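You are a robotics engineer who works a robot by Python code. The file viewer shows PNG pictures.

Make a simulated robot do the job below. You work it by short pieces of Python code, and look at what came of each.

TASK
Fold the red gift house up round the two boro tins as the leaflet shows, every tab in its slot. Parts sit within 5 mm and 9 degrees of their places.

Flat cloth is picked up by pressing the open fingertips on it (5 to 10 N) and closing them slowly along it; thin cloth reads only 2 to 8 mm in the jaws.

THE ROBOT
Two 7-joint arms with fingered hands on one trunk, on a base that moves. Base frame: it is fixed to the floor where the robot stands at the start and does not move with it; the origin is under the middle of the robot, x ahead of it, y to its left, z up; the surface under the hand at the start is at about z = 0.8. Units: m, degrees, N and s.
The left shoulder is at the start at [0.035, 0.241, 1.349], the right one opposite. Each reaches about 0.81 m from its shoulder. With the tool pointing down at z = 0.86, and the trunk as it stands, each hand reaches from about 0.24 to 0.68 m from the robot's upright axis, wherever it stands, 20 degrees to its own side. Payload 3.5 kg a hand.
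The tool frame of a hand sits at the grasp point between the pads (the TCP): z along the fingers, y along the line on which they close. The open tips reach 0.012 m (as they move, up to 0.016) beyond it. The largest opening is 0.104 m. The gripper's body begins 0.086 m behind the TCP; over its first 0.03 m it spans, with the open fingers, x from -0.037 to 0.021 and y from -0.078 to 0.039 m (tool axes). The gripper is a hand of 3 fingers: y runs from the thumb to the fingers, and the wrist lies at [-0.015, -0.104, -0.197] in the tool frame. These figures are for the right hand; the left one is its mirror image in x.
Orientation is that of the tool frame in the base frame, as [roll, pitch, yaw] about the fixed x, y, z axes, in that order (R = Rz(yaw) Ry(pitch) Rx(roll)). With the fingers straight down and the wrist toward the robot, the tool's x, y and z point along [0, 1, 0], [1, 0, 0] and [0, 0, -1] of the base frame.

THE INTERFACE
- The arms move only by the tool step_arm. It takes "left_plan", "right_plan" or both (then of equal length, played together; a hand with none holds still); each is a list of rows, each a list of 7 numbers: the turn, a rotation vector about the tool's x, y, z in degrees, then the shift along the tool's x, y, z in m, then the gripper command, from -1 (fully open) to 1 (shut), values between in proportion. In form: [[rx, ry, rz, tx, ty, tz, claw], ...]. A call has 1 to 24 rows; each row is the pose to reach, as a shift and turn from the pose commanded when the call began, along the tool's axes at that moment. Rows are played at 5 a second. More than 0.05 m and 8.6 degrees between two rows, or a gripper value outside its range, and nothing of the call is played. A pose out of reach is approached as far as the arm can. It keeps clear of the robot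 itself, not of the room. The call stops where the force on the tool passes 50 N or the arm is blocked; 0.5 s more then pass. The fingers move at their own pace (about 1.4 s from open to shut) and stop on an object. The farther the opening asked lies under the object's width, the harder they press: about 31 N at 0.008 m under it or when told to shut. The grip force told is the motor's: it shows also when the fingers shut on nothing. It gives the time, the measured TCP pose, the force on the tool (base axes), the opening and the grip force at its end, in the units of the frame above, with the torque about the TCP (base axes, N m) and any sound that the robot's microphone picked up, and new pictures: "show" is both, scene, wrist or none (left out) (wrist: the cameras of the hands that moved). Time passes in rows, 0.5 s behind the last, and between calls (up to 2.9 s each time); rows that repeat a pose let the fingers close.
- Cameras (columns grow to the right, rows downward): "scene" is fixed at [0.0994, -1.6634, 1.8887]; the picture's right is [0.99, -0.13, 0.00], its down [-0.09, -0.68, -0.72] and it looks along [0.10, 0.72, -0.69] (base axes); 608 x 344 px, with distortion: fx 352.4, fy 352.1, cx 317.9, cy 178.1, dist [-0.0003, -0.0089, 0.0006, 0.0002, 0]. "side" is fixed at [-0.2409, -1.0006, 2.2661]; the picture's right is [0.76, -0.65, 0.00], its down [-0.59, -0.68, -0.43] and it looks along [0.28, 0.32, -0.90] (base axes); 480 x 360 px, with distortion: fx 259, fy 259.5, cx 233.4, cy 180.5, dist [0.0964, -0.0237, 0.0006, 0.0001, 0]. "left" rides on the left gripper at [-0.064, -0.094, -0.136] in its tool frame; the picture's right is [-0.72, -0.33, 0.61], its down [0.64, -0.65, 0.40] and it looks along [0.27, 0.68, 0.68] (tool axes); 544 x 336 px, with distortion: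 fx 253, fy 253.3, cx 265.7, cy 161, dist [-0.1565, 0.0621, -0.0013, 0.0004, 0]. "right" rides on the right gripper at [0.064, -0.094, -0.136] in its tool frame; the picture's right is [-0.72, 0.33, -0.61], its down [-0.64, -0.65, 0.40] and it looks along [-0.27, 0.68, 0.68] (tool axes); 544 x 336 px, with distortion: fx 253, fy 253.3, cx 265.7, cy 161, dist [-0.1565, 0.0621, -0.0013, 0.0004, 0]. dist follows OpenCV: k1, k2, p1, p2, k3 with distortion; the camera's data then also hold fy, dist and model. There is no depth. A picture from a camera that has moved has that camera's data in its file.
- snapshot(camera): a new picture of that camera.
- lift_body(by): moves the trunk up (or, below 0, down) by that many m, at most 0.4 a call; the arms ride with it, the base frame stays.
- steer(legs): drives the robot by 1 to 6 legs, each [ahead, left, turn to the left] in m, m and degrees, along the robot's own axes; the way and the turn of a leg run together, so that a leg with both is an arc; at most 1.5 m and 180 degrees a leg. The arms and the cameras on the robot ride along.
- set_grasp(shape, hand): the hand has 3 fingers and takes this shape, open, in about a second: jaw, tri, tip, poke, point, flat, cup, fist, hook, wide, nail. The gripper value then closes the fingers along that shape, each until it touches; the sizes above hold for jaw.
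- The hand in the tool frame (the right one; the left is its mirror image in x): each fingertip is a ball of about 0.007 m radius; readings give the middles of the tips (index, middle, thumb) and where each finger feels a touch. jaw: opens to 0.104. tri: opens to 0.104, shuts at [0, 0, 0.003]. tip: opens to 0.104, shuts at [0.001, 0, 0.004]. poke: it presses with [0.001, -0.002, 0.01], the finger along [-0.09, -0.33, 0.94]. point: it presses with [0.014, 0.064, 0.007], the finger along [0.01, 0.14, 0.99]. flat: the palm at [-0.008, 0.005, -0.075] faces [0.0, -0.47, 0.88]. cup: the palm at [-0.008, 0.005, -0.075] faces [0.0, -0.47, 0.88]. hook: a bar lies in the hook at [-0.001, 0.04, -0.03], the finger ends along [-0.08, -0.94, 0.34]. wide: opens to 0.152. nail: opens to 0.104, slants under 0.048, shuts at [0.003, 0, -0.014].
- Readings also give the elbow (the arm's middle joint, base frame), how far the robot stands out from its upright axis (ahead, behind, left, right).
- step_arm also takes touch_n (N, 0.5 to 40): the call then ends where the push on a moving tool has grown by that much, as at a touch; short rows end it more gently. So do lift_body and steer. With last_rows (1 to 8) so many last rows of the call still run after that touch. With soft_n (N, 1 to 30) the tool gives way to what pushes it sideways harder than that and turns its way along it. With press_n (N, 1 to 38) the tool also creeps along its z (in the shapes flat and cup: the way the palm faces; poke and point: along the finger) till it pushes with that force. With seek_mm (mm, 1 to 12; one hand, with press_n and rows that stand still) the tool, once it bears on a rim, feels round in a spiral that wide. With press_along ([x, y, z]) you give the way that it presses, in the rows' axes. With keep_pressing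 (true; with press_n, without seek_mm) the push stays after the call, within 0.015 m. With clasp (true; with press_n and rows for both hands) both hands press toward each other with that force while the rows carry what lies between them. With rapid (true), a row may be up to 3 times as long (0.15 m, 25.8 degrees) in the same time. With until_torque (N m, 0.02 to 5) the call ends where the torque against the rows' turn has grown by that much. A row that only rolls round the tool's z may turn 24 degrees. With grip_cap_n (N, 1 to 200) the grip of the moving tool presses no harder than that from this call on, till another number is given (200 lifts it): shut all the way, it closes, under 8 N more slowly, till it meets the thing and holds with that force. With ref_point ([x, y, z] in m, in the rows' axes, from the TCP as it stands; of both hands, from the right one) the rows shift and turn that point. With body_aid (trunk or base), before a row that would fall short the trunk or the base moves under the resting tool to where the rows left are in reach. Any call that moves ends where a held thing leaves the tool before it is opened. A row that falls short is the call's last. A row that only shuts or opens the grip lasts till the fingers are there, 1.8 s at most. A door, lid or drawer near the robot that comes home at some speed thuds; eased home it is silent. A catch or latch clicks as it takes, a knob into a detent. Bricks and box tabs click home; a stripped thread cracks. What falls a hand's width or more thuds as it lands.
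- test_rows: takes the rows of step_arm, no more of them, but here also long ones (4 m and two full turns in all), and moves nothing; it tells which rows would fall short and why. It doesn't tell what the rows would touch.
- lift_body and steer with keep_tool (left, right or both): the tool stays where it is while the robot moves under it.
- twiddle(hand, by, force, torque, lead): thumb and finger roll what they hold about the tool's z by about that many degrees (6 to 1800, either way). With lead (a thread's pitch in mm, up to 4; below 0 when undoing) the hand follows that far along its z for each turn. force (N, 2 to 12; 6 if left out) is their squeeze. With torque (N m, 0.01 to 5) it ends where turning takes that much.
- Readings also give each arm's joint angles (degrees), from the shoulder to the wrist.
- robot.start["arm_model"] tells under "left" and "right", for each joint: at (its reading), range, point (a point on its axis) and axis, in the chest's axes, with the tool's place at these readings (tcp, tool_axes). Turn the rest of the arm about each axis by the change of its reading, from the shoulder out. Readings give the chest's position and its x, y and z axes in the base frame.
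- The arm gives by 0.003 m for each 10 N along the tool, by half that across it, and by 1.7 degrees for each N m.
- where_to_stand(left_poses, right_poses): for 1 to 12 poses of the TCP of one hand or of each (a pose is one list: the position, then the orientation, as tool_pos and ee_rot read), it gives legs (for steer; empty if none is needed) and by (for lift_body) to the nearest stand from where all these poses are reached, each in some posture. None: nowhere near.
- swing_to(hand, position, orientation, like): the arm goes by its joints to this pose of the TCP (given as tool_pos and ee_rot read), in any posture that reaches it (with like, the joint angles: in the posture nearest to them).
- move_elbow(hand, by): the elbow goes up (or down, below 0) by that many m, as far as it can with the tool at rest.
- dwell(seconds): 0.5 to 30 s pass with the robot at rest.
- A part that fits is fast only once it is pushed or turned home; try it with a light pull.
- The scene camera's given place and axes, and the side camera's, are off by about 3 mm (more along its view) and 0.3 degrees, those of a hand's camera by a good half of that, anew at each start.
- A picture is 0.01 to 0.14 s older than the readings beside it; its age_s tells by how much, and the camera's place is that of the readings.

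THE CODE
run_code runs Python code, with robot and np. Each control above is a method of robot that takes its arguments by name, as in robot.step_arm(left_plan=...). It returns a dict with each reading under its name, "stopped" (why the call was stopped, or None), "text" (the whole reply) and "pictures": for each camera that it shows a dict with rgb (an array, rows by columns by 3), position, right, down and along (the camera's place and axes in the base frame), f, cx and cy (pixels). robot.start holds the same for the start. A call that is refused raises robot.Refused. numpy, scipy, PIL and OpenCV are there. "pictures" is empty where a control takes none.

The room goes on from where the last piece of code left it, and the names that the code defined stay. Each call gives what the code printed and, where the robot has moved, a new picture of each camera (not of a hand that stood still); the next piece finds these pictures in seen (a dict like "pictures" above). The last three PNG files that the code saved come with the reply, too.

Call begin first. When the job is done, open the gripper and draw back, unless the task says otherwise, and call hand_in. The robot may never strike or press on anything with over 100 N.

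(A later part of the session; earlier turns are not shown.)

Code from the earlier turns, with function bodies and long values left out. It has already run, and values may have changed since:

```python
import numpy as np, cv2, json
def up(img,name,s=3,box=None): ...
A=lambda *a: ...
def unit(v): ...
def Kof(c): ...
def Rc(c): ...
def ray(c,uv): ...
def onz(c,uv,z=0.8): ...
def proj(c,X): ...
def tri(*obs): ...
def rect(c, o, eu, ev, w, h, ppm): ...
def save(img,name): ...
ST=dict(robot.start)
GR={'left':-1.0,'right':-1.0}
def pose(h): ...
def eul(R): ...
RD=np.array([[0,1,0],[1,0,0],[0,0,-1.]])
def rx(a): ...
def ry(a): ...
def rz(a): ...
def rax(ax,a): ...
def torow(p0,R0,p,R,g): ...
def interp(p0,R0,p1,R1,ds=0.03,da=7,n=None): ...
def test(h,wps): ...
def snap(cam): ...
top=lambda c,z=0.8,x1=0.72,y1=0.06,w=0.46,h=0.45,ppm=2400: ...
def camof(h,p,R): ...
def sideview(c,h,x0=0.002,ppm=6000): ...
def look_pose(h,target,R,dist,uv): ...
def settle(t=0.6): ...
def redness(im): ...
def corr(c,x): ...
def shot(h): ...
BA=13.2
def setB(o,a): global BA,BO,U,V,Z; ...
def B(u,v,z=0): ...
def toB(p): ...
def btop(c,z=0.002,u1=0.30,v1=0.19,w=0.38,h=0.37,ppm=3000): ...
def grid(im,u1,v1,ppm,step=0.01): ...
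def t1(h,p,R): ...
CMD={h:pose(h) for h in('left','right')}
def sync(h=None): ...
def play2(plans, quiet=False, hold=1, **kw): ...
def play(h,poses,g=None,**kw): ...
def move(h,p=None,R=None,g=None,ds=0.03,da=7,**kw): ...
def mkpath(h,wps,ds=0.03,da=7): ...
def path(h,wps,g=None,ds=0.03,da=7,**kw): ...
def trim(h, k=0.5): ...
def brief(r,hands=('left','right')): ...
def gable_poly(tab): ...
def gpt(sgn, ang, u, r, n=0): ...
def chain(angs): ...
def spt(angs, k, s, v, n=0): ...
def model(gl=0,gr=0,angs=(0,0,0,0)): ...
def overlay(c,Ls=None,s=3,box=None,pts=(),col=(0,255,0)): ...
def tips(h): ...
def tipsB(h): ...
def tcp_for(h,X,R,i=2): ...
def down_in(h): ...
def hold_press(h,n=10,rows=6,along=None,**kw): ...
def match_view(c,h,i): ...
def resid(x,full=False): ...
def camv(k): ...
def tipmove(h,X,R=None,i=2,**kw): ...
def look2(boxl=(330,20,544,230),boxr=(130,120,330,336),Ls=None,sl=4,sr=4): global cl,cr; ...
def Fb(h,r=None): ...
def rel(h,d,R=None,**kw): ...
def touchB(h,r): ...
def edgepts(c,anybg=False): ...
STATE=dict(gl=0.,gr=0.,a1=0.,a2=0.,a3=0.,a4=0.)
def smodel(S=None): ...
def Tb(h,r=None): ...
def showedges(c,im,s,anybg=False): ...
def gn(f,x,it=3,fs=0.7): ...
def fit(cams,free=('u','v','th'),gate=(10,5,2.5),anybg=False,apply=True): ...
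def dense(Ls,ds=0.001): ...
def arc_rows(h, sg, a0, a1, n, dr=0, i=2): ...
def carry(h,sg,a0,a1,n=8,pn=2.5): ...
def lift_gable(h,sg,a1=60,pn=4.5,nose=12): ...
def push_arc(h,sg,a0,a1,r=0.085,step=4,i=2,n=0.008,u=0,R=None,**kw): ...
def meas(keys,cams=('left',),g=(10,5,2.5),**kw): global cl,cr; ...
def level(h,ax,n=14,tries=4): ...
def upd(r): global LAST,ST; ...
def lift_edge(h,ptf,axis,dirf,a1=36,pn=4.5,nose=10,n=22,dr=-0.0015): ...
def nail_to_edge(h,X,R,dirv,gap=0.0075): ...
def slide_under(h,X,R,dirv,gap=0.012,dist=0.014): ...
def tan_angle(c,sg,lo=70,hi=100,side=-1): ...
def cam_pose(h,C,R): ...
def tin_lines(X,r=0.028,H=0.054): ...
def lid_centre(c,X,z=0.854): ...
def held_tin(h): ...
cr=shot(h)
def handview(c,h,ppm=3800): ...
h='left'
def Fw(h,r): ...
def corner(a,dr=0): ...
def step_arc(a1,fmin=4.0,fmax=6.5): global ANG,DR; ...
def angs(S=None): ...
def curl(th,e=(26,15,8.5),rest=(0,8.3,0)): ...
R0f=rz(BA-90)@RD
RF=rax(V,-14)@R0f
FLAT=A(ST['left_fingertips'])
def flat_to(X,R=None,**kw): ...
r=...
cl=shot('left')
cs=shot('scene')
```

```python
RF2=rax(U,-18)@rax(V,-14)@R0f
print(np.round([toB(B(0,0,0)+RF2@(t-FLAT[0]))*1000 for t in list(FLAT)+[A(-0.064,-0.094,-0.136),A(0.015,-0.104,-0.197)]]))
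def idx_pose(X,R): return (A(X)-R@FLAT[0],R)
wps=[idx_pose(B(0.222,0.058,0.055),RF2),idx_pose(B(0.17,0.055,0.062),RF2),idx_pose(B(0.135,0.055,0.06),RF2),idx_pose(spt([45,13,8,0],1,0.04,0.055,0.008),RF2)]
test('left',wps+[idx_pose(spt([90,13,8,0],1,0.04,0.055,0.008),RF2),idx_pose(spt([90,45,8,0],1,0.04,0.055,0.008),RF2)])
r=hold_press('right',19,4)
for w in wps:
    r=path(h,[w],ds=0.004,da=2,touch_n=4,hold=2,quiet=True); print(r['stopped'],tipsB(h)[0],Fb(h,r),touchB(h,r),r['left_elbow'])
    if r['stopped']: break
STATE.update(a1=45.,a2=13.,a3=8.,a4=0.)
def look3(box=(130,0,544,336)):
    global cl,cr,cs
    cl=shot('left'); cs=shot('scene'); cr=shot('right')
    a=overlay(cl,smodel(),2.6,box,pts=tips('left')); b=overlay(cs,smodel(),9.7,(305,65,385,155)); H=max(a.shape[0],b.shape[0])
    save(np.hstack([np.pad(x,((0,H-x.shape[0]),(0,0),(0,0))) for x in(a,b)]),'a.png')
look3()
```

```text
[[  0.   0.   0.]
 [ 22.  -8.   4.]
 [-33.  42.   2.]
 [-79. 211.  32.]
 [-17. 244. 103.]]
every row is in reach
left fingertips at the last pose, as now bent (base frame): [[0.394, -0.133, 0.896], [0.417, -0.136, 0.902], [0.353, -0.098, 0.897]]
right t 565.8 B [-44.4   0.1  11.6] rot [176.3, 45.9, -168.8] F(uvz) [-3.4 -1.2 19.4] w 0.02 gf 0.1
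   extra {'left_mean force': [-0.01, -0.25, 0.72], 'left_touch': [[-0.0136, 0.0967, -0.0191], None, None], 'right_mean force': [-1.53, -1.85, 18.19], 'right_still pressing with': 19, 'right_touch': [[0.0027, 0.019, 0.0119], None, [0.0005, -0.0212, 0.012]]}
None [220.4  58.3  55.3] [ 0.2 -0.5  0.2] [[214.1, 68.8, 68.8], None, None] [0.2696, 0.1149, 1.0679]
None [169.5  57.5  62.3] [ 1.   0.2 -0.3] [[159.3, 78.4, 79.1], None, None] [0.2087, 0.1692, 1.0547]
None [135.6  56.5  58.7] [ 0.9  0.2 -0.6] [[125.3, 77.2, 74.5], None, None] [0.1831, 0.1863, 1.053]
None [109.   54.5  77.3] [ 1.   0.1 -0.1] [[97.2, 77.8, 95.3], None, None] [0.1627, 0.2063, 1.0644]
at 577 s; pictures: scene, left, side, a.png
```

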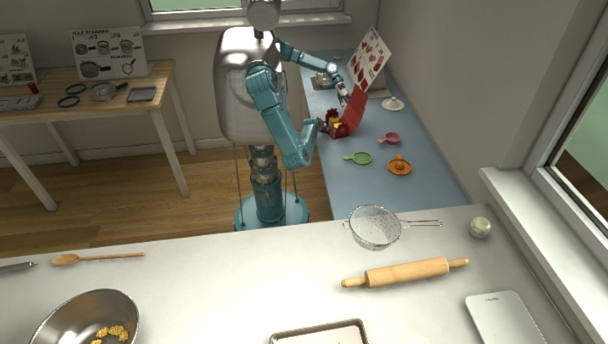

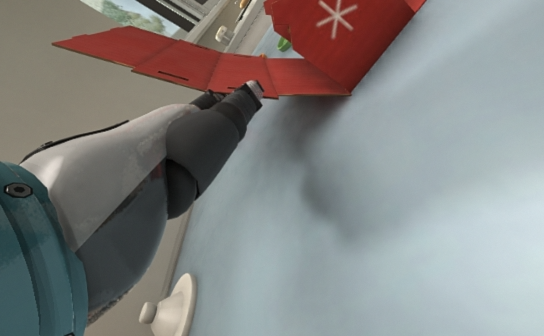

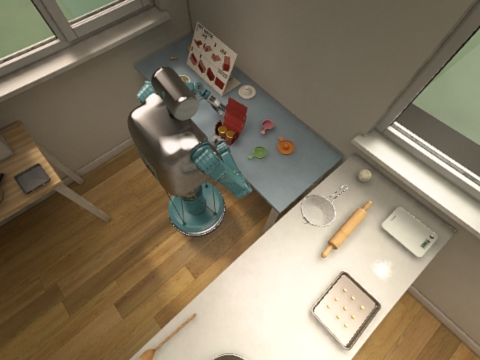

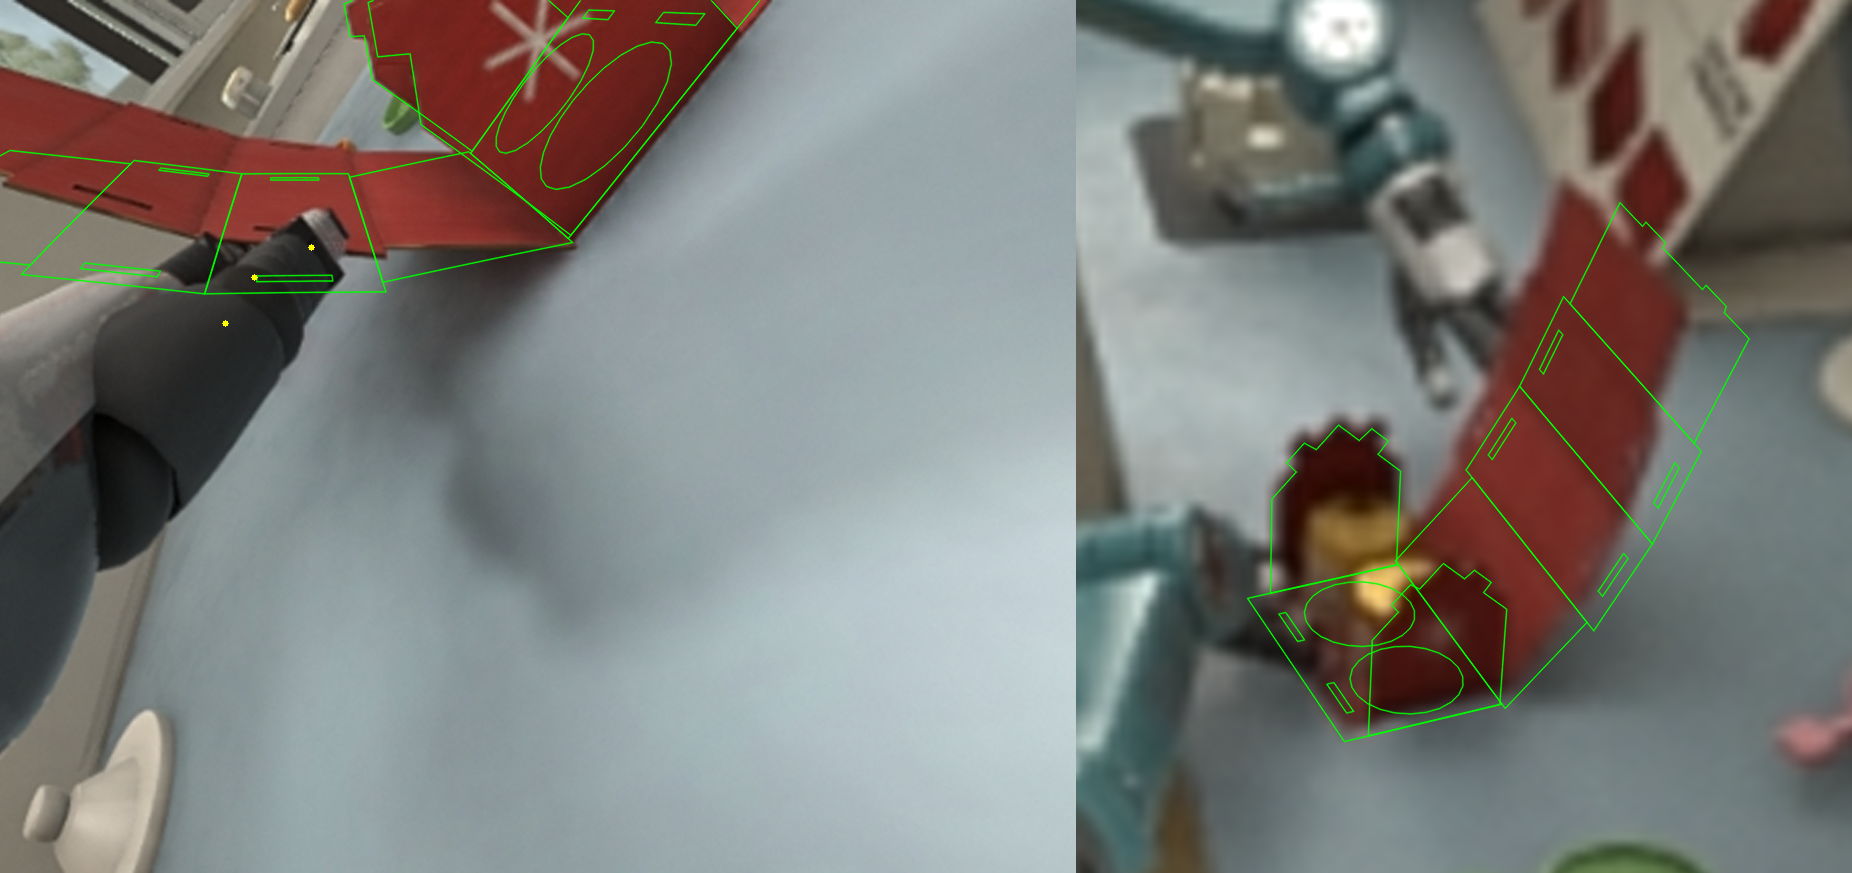

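```python
def contact_tip(an,k,s_,v=0.055,rad=0.0078):
    # index tip centre so that the finger lies on panel k at s_
    p,d,t=chain(an)[k]; n=A(d[1],-d[0])
    off=min(0,A(-0.006,0.012)@n)
    ds_=0 if off==0 else A(-0.006,0.012)@d
    return spt(an,k,s_-ds_*min(1,-off/0.004),v,rad-off)
def push_strip(an0,an1,k,s0,s1,n,R=None,v=0.055,**kw):
    R=CMD[h][1] if R is None else R
    rows=[idx_pose(contact_tip(A(an0)+(A(an1)-A(an0))*t,k,s0+(s1-s0)*t,v),R) for t in np.linspace(0,1,n+1)[1:]]
    r=play(h,rows,hold=3,quiet=True,**kw); print(an1,r['stopped'],tipsB(h)[0],Fb(h,r),touchB(h,r),'R',Fb('right',r))
    for ln in r['text'].split('\n'):
        if any(w in ln.lower() for w in('click','sound','thud','crack','heard')): print('  >>',ln)
    return r
print(toB(contact_tip([57,14,8,0],1,0.045)))
r=push_strip([57,14,8,0],[75,14,8,0],1,0.045,0.043,10,touch_n=5)
r=push_strip([75,14,8,0],[90,15,8,0],1,0.043,0.041,10,touch_n=5)
r=push_strip([90,15,8,0],[90,25,8,0],1,0.041,0.041,6,touch_n=5)
STATE.update(a1=90.,a2=25.); look3()
```

```text
[0.1006 0.055  0.081 ]
[75, 14, 8, 0] None [ 66.2  55.9 100.4] [ 0.8  0.3 -0.1] [[52.5, 80.3, 113.9], None, None] R [-2.1 -1.4 18.8]
[90, 15, 8, 0] None [40.9 55.7 97.5] [ 1.8  0.4 -0.1] [[31.7, 77.3, 106.3], None, None] R [-2.2 -1.2 18.7]
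[90, 25, 8, 0] None [ 28.9  55.8 106.6] [ 2.6 -0.2  0.5] [[18.8, 73.3, 115.8], None, None] R [-2.6 -1.5 19.4]
at 586 s; pictures: scene, left, side, a.png
```

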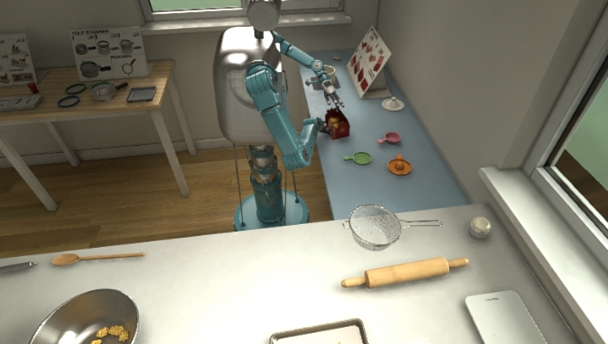

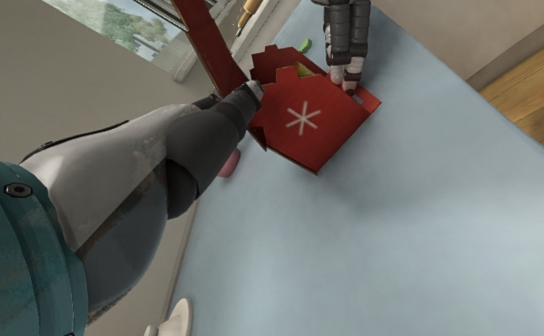

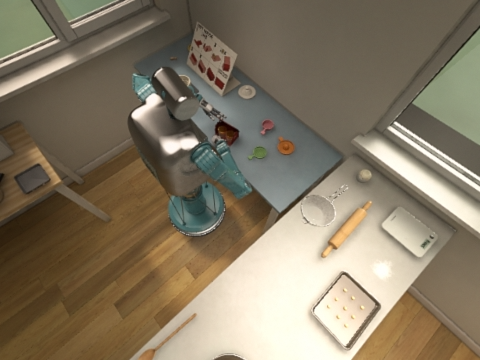

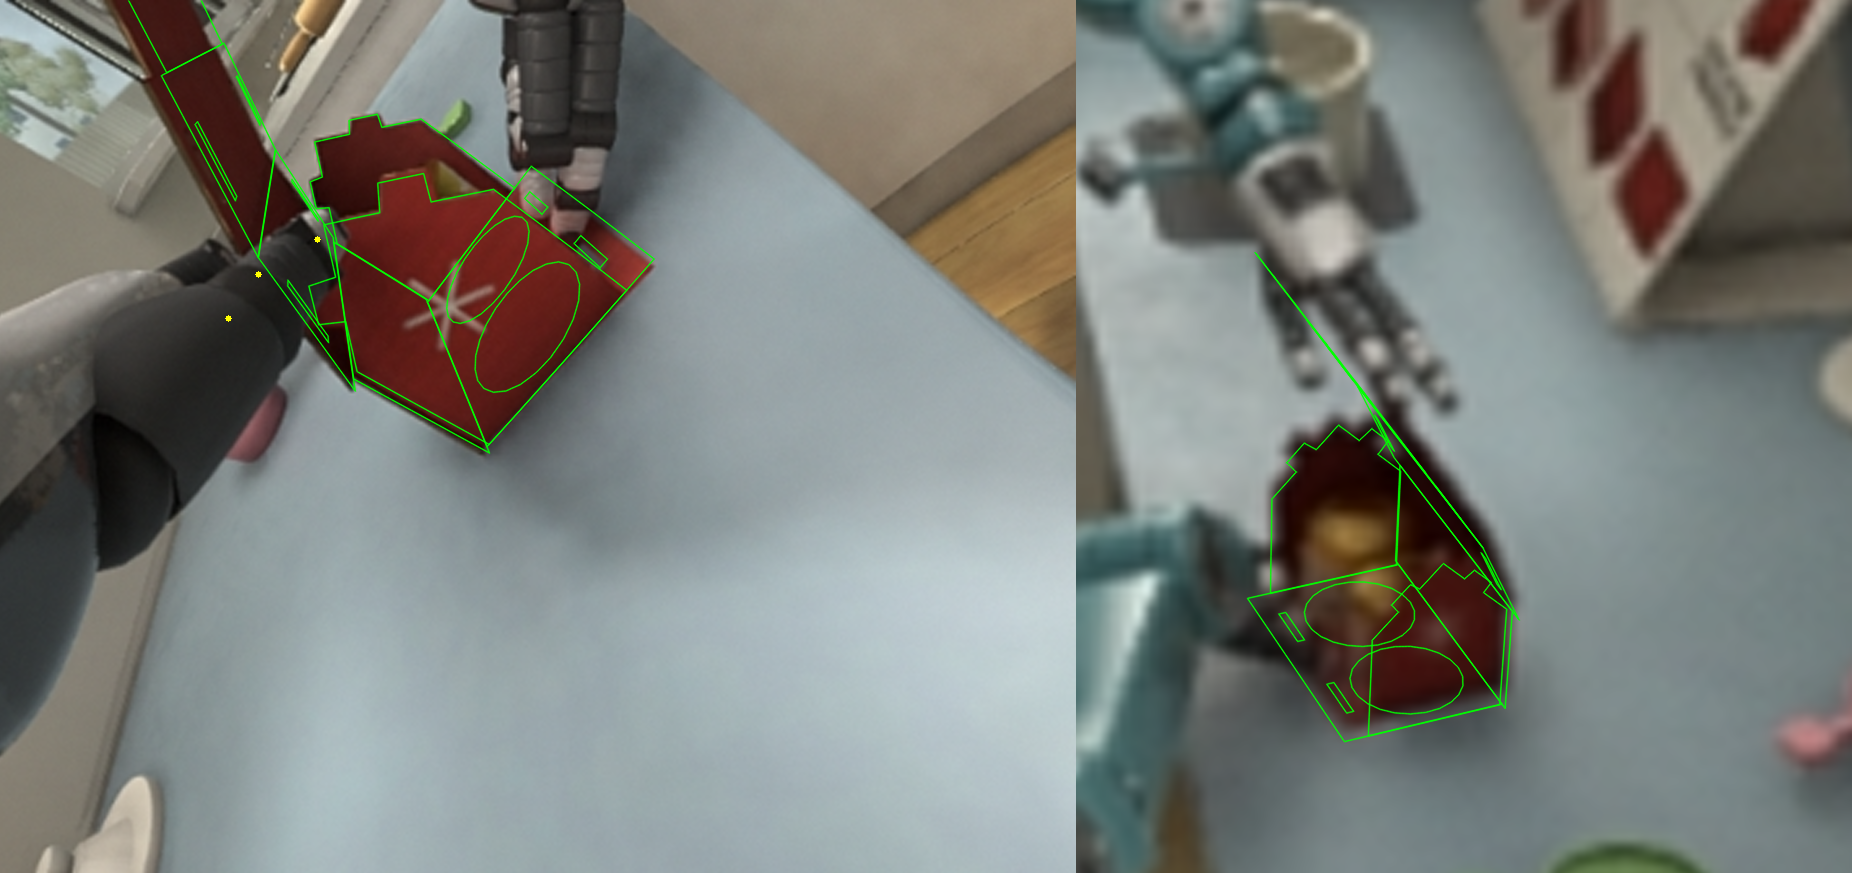

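```python
a=25
for a2 in(29,33,37,41,45,48):
    r=push_strip([90,a,8,0],[90,a2,8,0],1,0.042,0.042,3); a=a2
    if np.linalg.norm(Fb(h,r))>6: break
STATE.update(a2=float(min(a,45))); look3()
print(r['text'][:300])
```

```text
[90, 29, 8, 0] None [ 27.8  56.4 107.4] [ 4.3 -0.5  2.6] [[17.8, 74.8, 115.7], None, None] R [-2.2 -1.8 18.9]
[90, 33, 8, 0] None [ 26.6  56.3 106.3] [ 5.1 -0.   4.4] [[17.0, 75.1, 112.9], None, None] R [-2.7 -1.4 19. ]
time: 589.7
left_tool_pos: [0.4008, -0.0446, 0.8562]
left_ee_rot: [161.3, -13.0, 18.5]
left_contact_force: [5.4, 1.8, 3.1]
left_mean force: [5.01, 1.15, 4.41]
left_wrist_torque: [-0.35, 0.25, 0.41]
left_gripper_width: 0.0
left_grip_force: 0.0
left_shape: flat
left_fingertips: [[-0.0112, 0.0966, -0.0
at 590 s; pictures: scene, left, side, a.png
```

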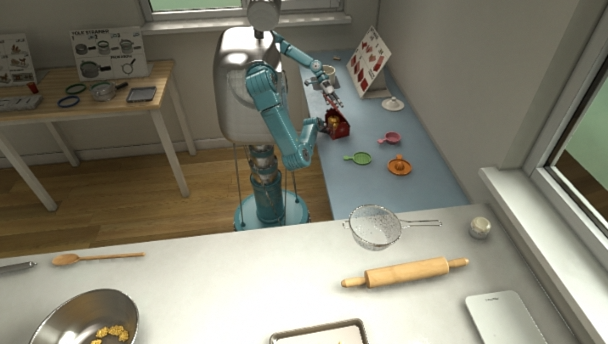

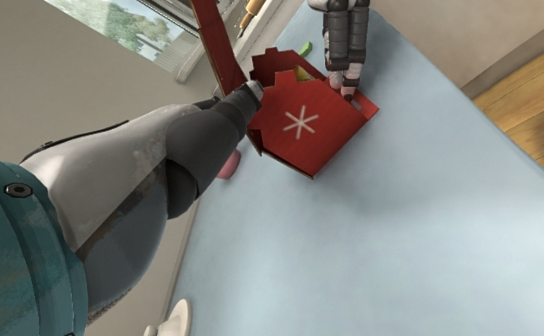

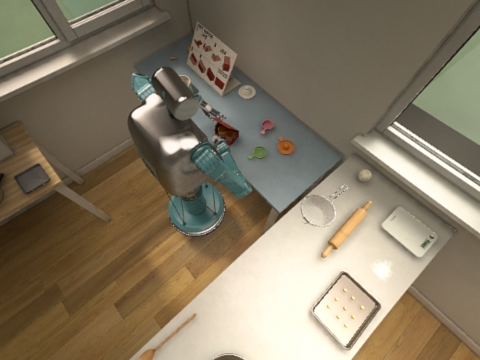

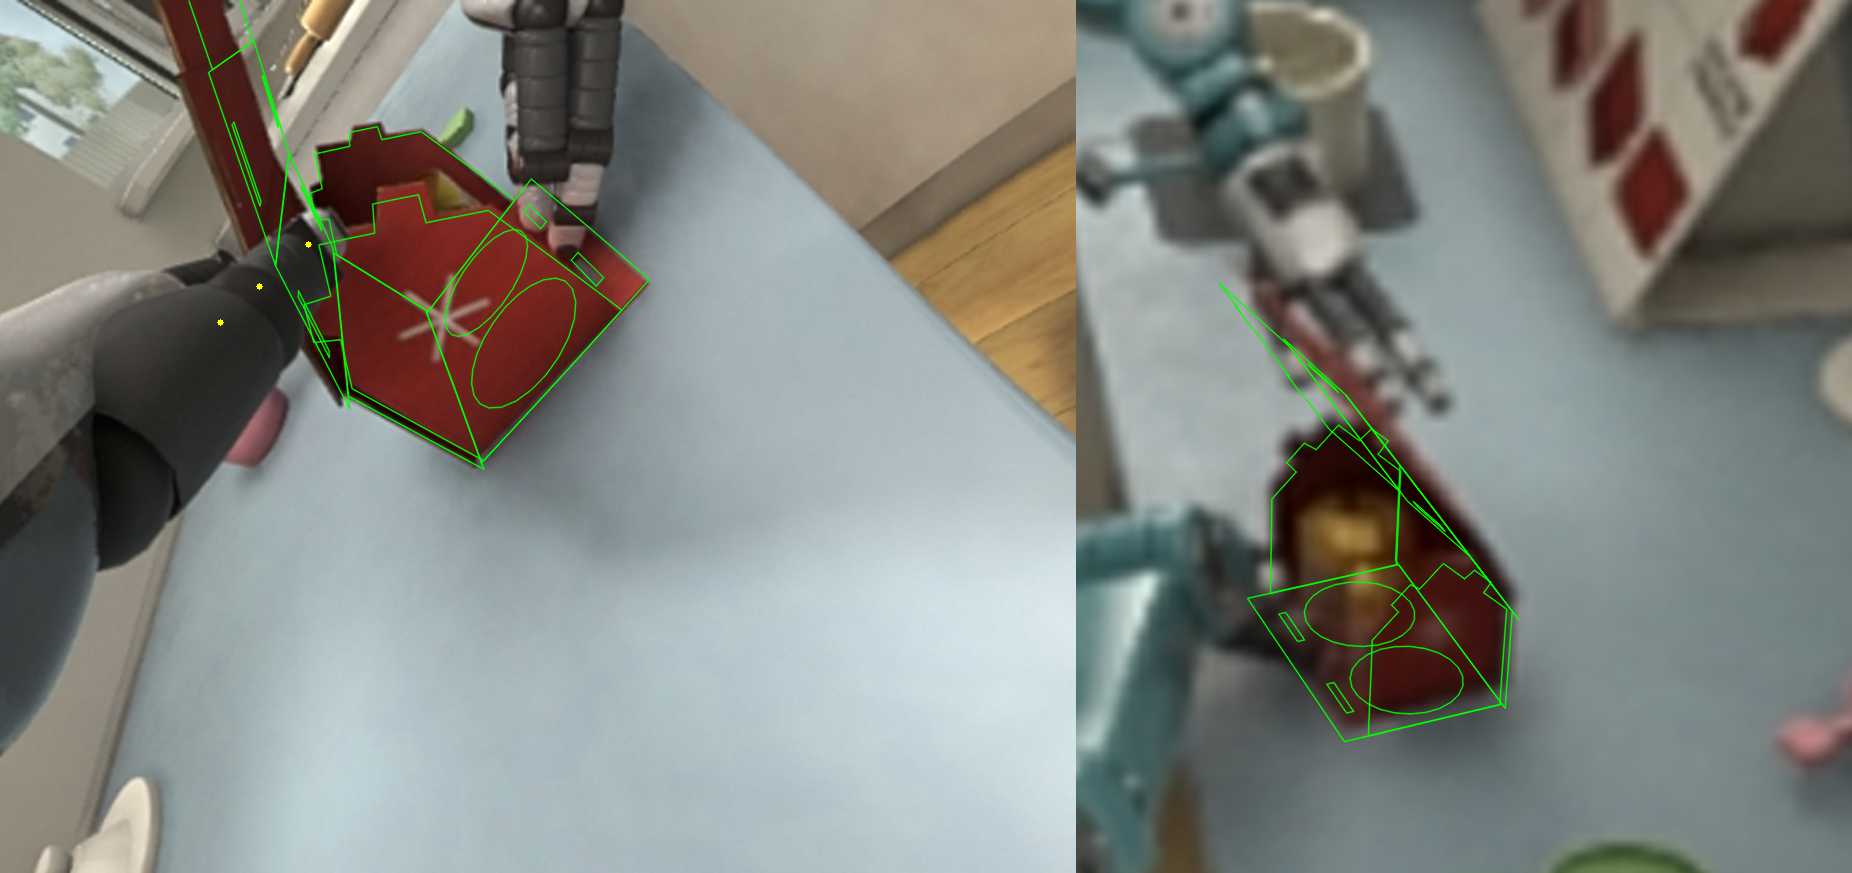

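```python
c_a=cl
r=push_strip([90,33,8,0],[90,22,8,0],1,0.042,0.042,5)
STATE.update(a2=22.); cl=shot('left')
save(np.hstack([overlay(c,L_,5.5,(220,20,390,190)) for c,L_ in((c_a,model(90,90,[90,30,8,0])),(cl,smodel()))]),'a.png')
save(np.hstack([overlay(c,None,5.5,(220,20,390,190)) for c in(c_a,cl)]),'b.png')
```

```text
[90, 22, 8, 0] None [ 31.9  57.2 102.6] [ 2.3 -0.   2.2] [[21.7, 75.2, 108.7], None, None] R [-1.6 -0.9 17.8]
at 592 s; pictures: scene, left, side, a.png, b.png
```

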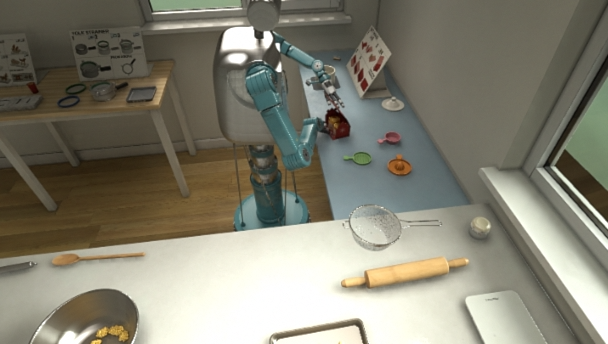

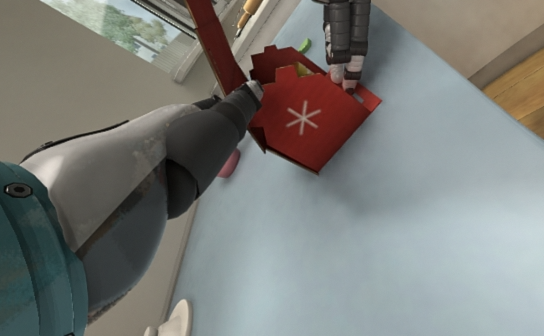

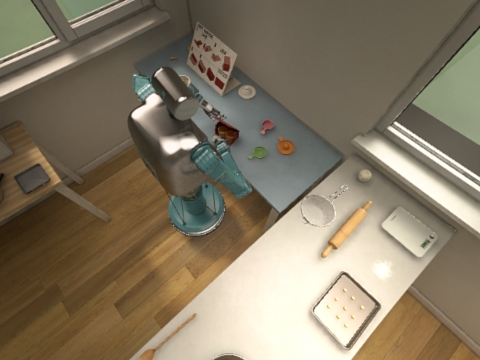

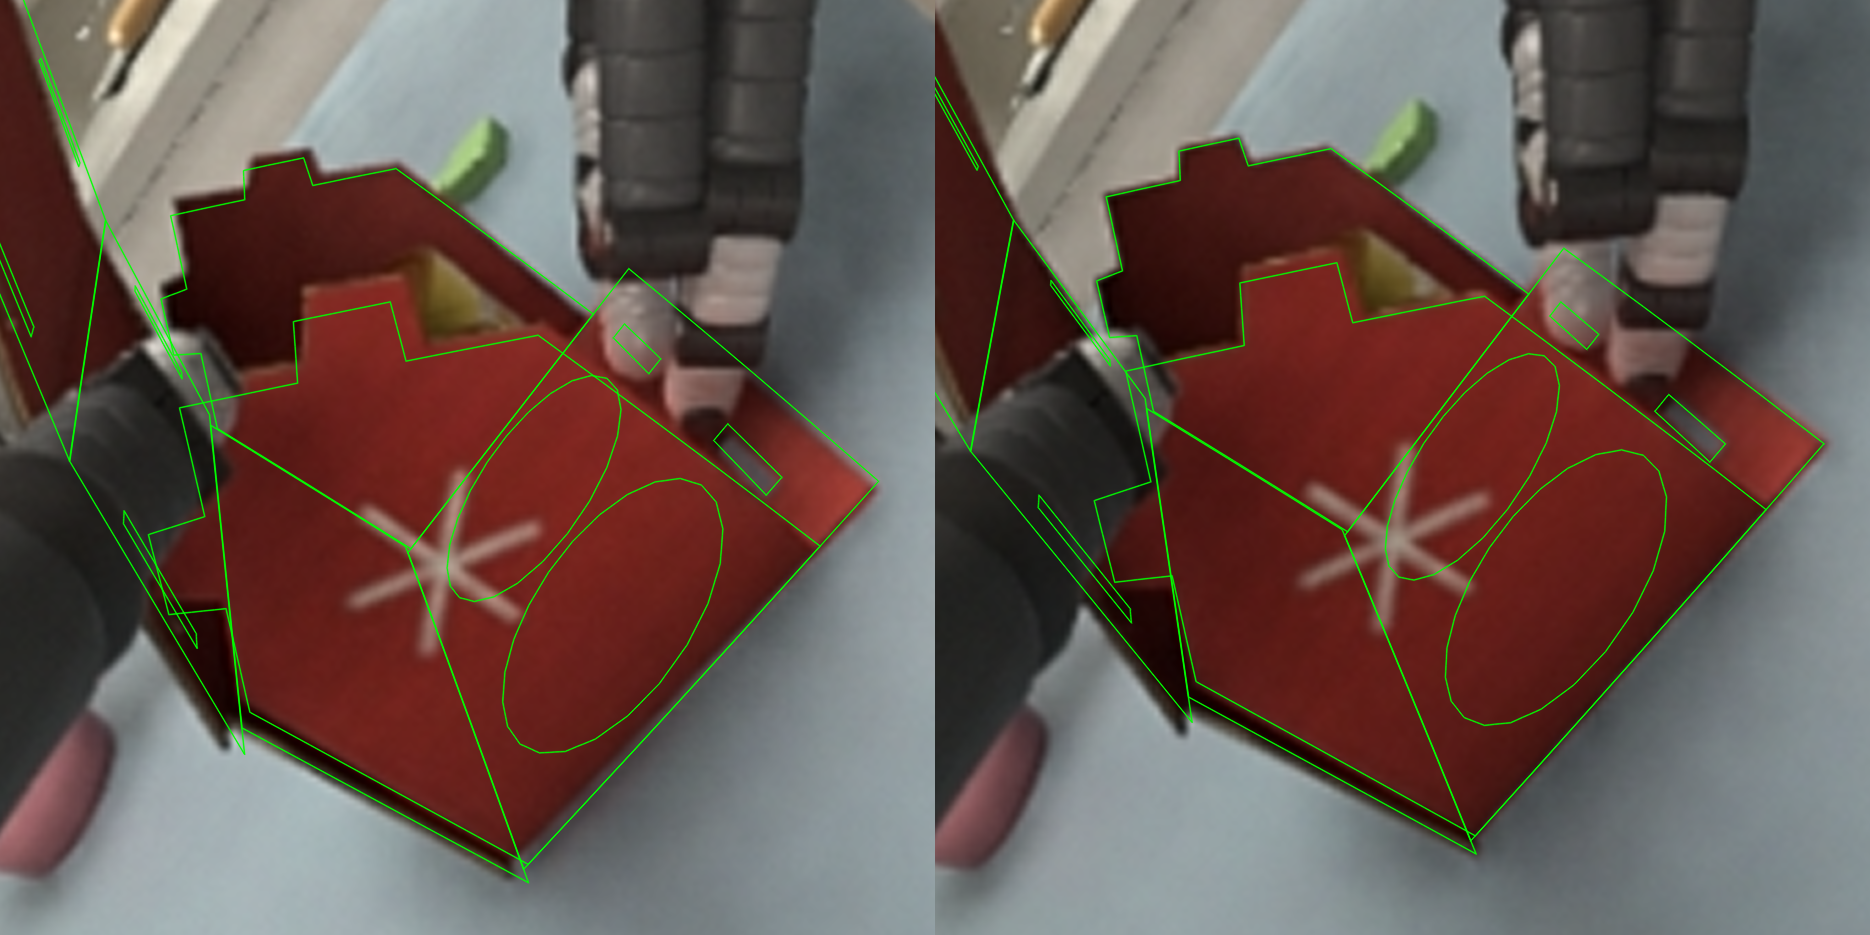

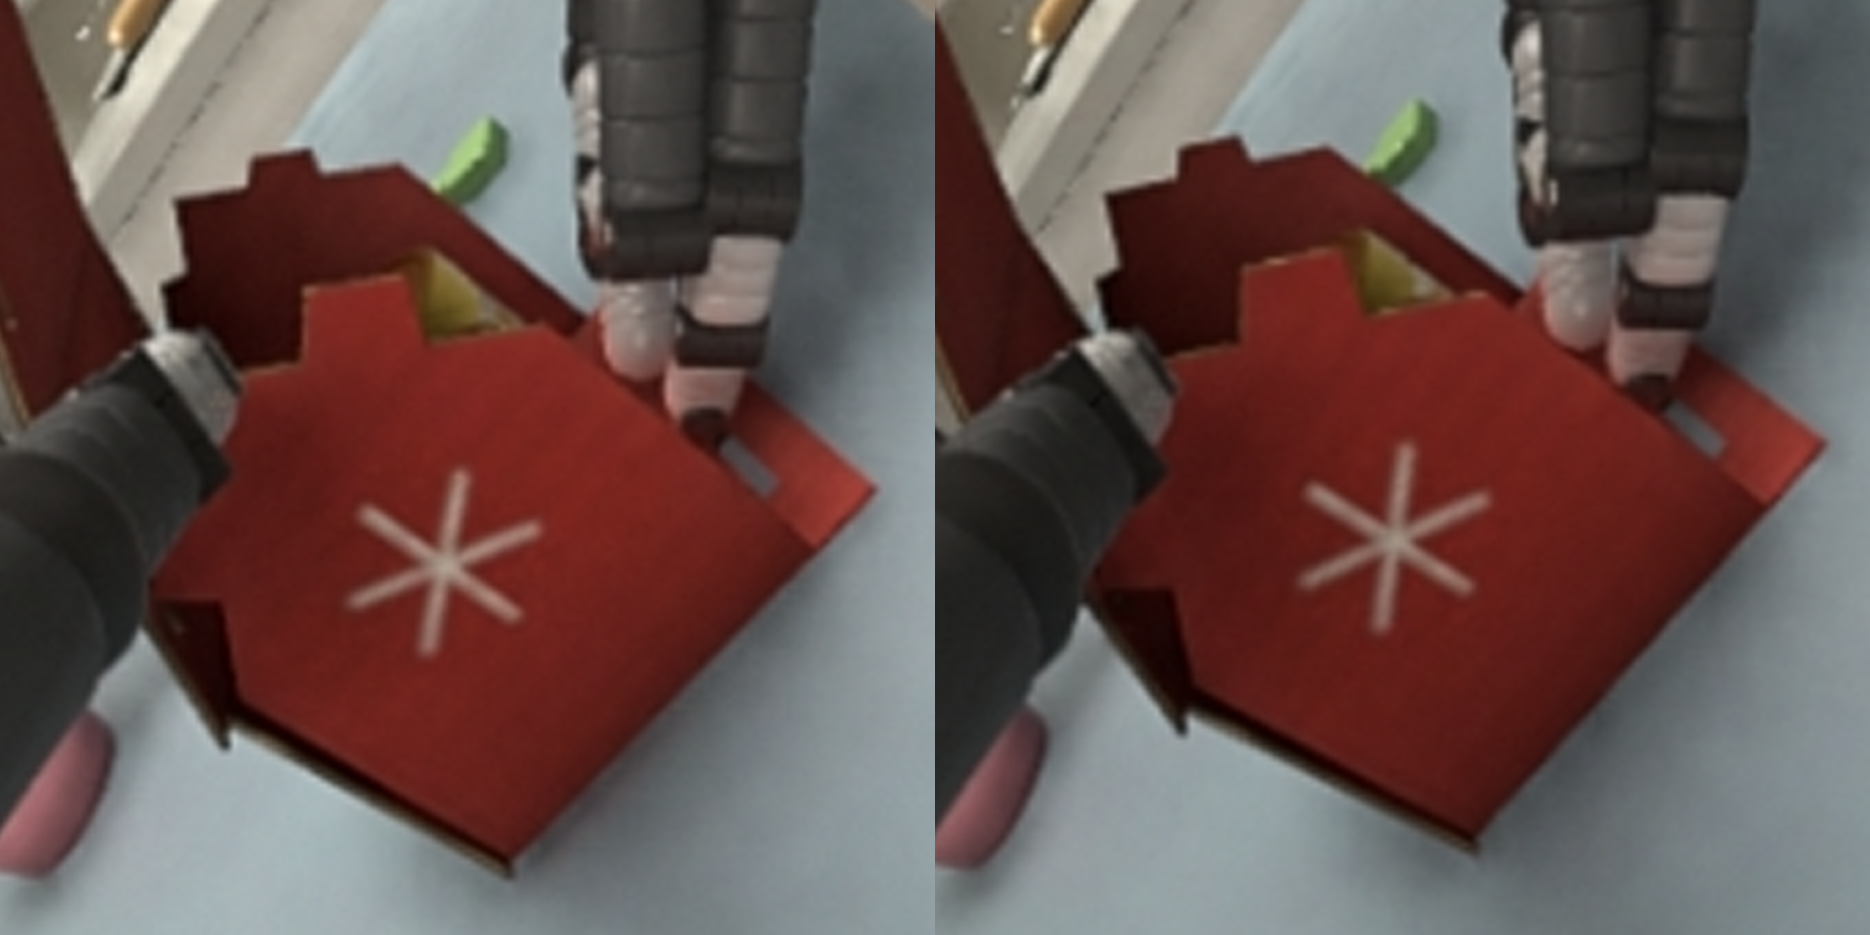

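```python
r=push_strip([90,22,8,0],[85,12,8,0],1,0.042,0.042,5)
r=push_strip([85,12,8,0],[45,0,8,0],1,0.042,0.042,14)
rel(h,(0.005,0.06,0),ds=0.01,quiet=True)
move(h,B(0.0,0.22,0.12),rz(BA-20)@RD,quiet=True)
rel('right',(-0.004,0,0.02),ds=0.004,quiet=True); settle(); sync('right')
path('right',[(B(-0.08,-0.02,0.07),None),(B(-0.07,-0.17,0.13),rz(BA+20)@RD)],quiet=True)
STATE.update(a1=58.,a2=0.,a3=8.,a4=0.)
Rv=rz(BA)@ry(-30)@RD
for hh,sg in(('left',1),('right',-1)):
    p=cam_pose(hh,B(-0.13,sg*0.0685,0.15),Rv); print(toB(p)); t1(hh,p,Rv)
meas(['a1','a2','a3'],('left','right'),g=(20,10,5,2.5))
look2(Ls=smodel(),boxl=(230,0,544,336),boxr=(0,0,300,336),sl=2.8,sr=2.8)
```

```text
[85, 12, 8, 0] None [52.5 57.4 93.4] [ 0.2  0.3 -0.1] [] R [-1.9 -1.  17.5]
[45, 0, 8, 0] None [122.3  57.1  58.5] [0.  0.2 0. ] [] R [-1.9 -1.2 17.9]
[0.0178 0.1323 0.0815]
left [ 0.379 -0.059  0.881] [150.   0. 103.] left hand would fall short: row 1 (row 1: joint 4 at its end (1 is at the shoulder); short by 0.092 m and 35.0 degrees; another posture of the arm reaches the last pose; with body_aid the robot looks for a place from which the rows are in reach)
[ 0.0204 -0.1334  0.0777]
right [ 0.443 -0.317  0.878] [150.   0. 103.] every row is in reach
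fit {'u': -1.41, 'v': 0.76, 'th': -0.37, 'a1': 7.45, 'a2': 13.01, 'a3': 3.8} n [363, 266] / [363, 266] rms 0.38 BO [ 0.3911 -0.1918  0.8   ] BA 13.03 {'gl': 90.0, 'gr': 90.0, 'a1': 65.4, 'a2': 13.0, 'a3': 11.8, 'a4': 0.0}
at 607 s; pictures: scene, right, left, side, a.png
```

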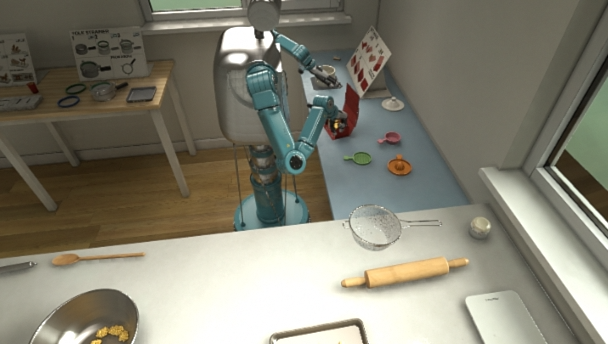

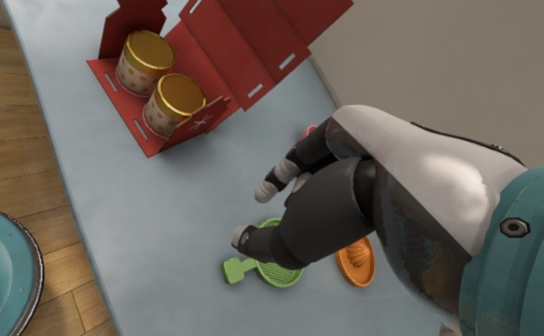

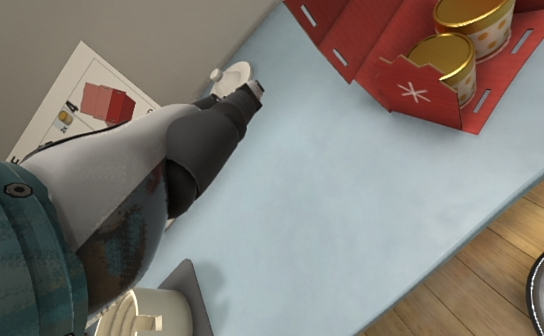

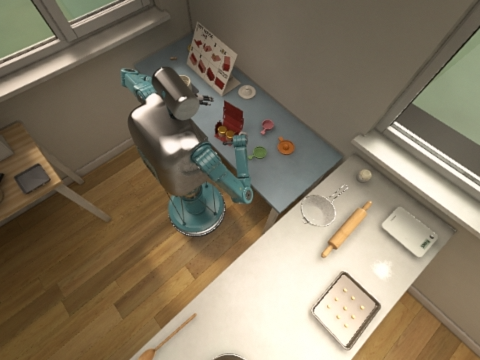

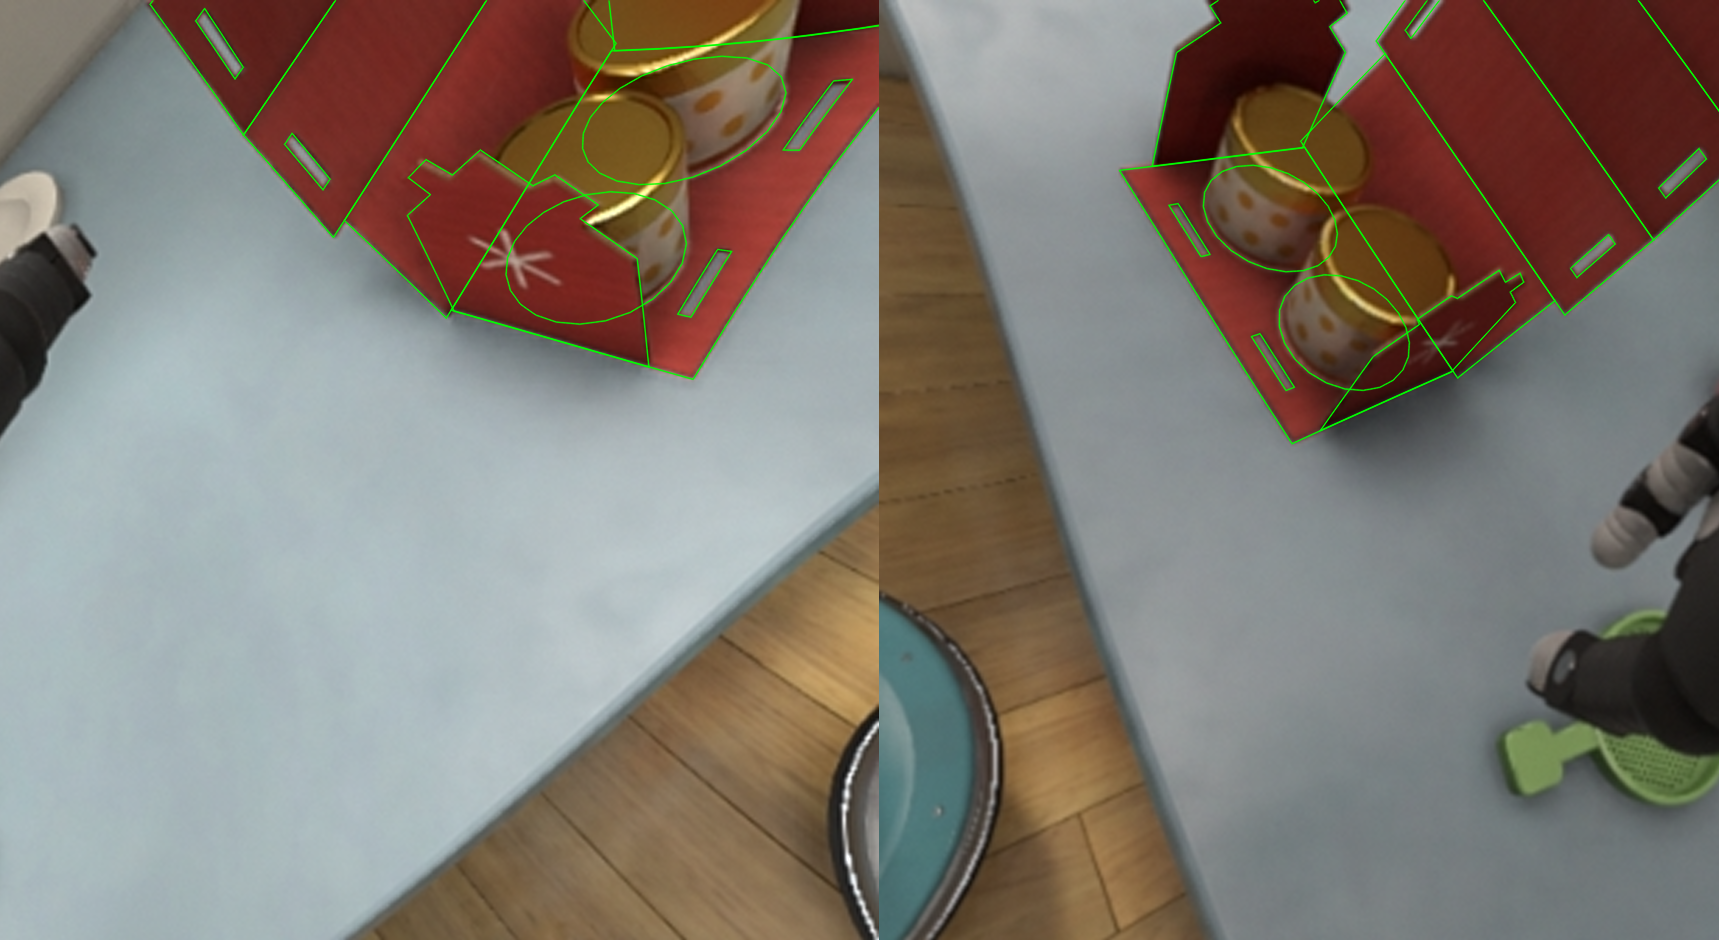

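```python
upd(robot.set_grasp(shape='tip',hand='left')); sync('left'); GR['left']=0.55
SV={}
for hh,sg,Rv,C in(('right',-1,rz(BA+5)@ry(-30)@RD,B(-0.125,-0.0685,0.14)),('left',1,rz(BA-5)@ry(-5)@RD,B(-0.10,0.0685,0.19))):
    p=cam_pose(hh,C,Rv); print(toB(p))
    if t1(hh,p,Rv):
        path(hh,[(p+sg*V*0.03+Z*0.03,Rv),(p,Rv)],ds=0.015,touch_n=3,quiet=True); settle(); trim(hh)
        meas(['a1','a2','a3'],(hh,)); c=cl if hh=='left' else cr; SV[hh]=c; print('cam',toB(c['position'])); tan_angle(c,sg,80,100)
def frontview(c,sg,u=0.0,w=0.04,z1=0.15,hh=0.16,ppm=7000):
    im=rect(c,B(u,sg*0.0685+w,z1),-V,-Z,2*w,hh,ppm).copy(); return im
save(np.hstack([frontview(SV[k],sg) for k,sg in(('left',1),('right',-1)) if k in SV]),'a.png')
```

```text
[ 0.0305 -0.1201  0.0677]
right [ 0.448 -0.302  0.868] [150.   0. 108.] every row is in reach
fit {'u': 0.19, 'v': 0.14, 'th': 0.25, 'a1': -1.5, 'a2': 0.27, 'a3': 0.0} n [153] / [153] rms 0.68 BO [ 0.3913 -0.1916  0.8   ] BA 13.27 {'gl': 90.0, 'gr': 90.0, 'a1': 63.9, 'a2': 13.3, 'a3': 11.8, 'a4': 0.0}
cam [-0.1251 -0.0648  0.1371]
tan angle 95.91 width 5.6000000000000005 peak 0.057
[0.0105 0.1228 0.0654]
left [ 0.373 -0.07   0.865] [175.   0.  98.] every row is in reach
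fit {'u': 1.03, 'v': -1.05, 'th': -0.02, 'a1': 0.33, 'a2': -23.62, 'a3': 2.46} n [259] / [261] rms 0.93 BO [ 0.3925 -0.1924  0.8   ] BA 13.26 {'gl': 90.0, 'gr': 90.0, 'a1': 64.3, 'a2': -10.3, 'a3': 14.3, 'a4': 0.0}
cam [-0.1001  0.0699  0.1942]
tan angle 96.35 width 6.6000000000000005 peak 0.095
at 623 s; pictures: scene, right, left, side, a.png
```

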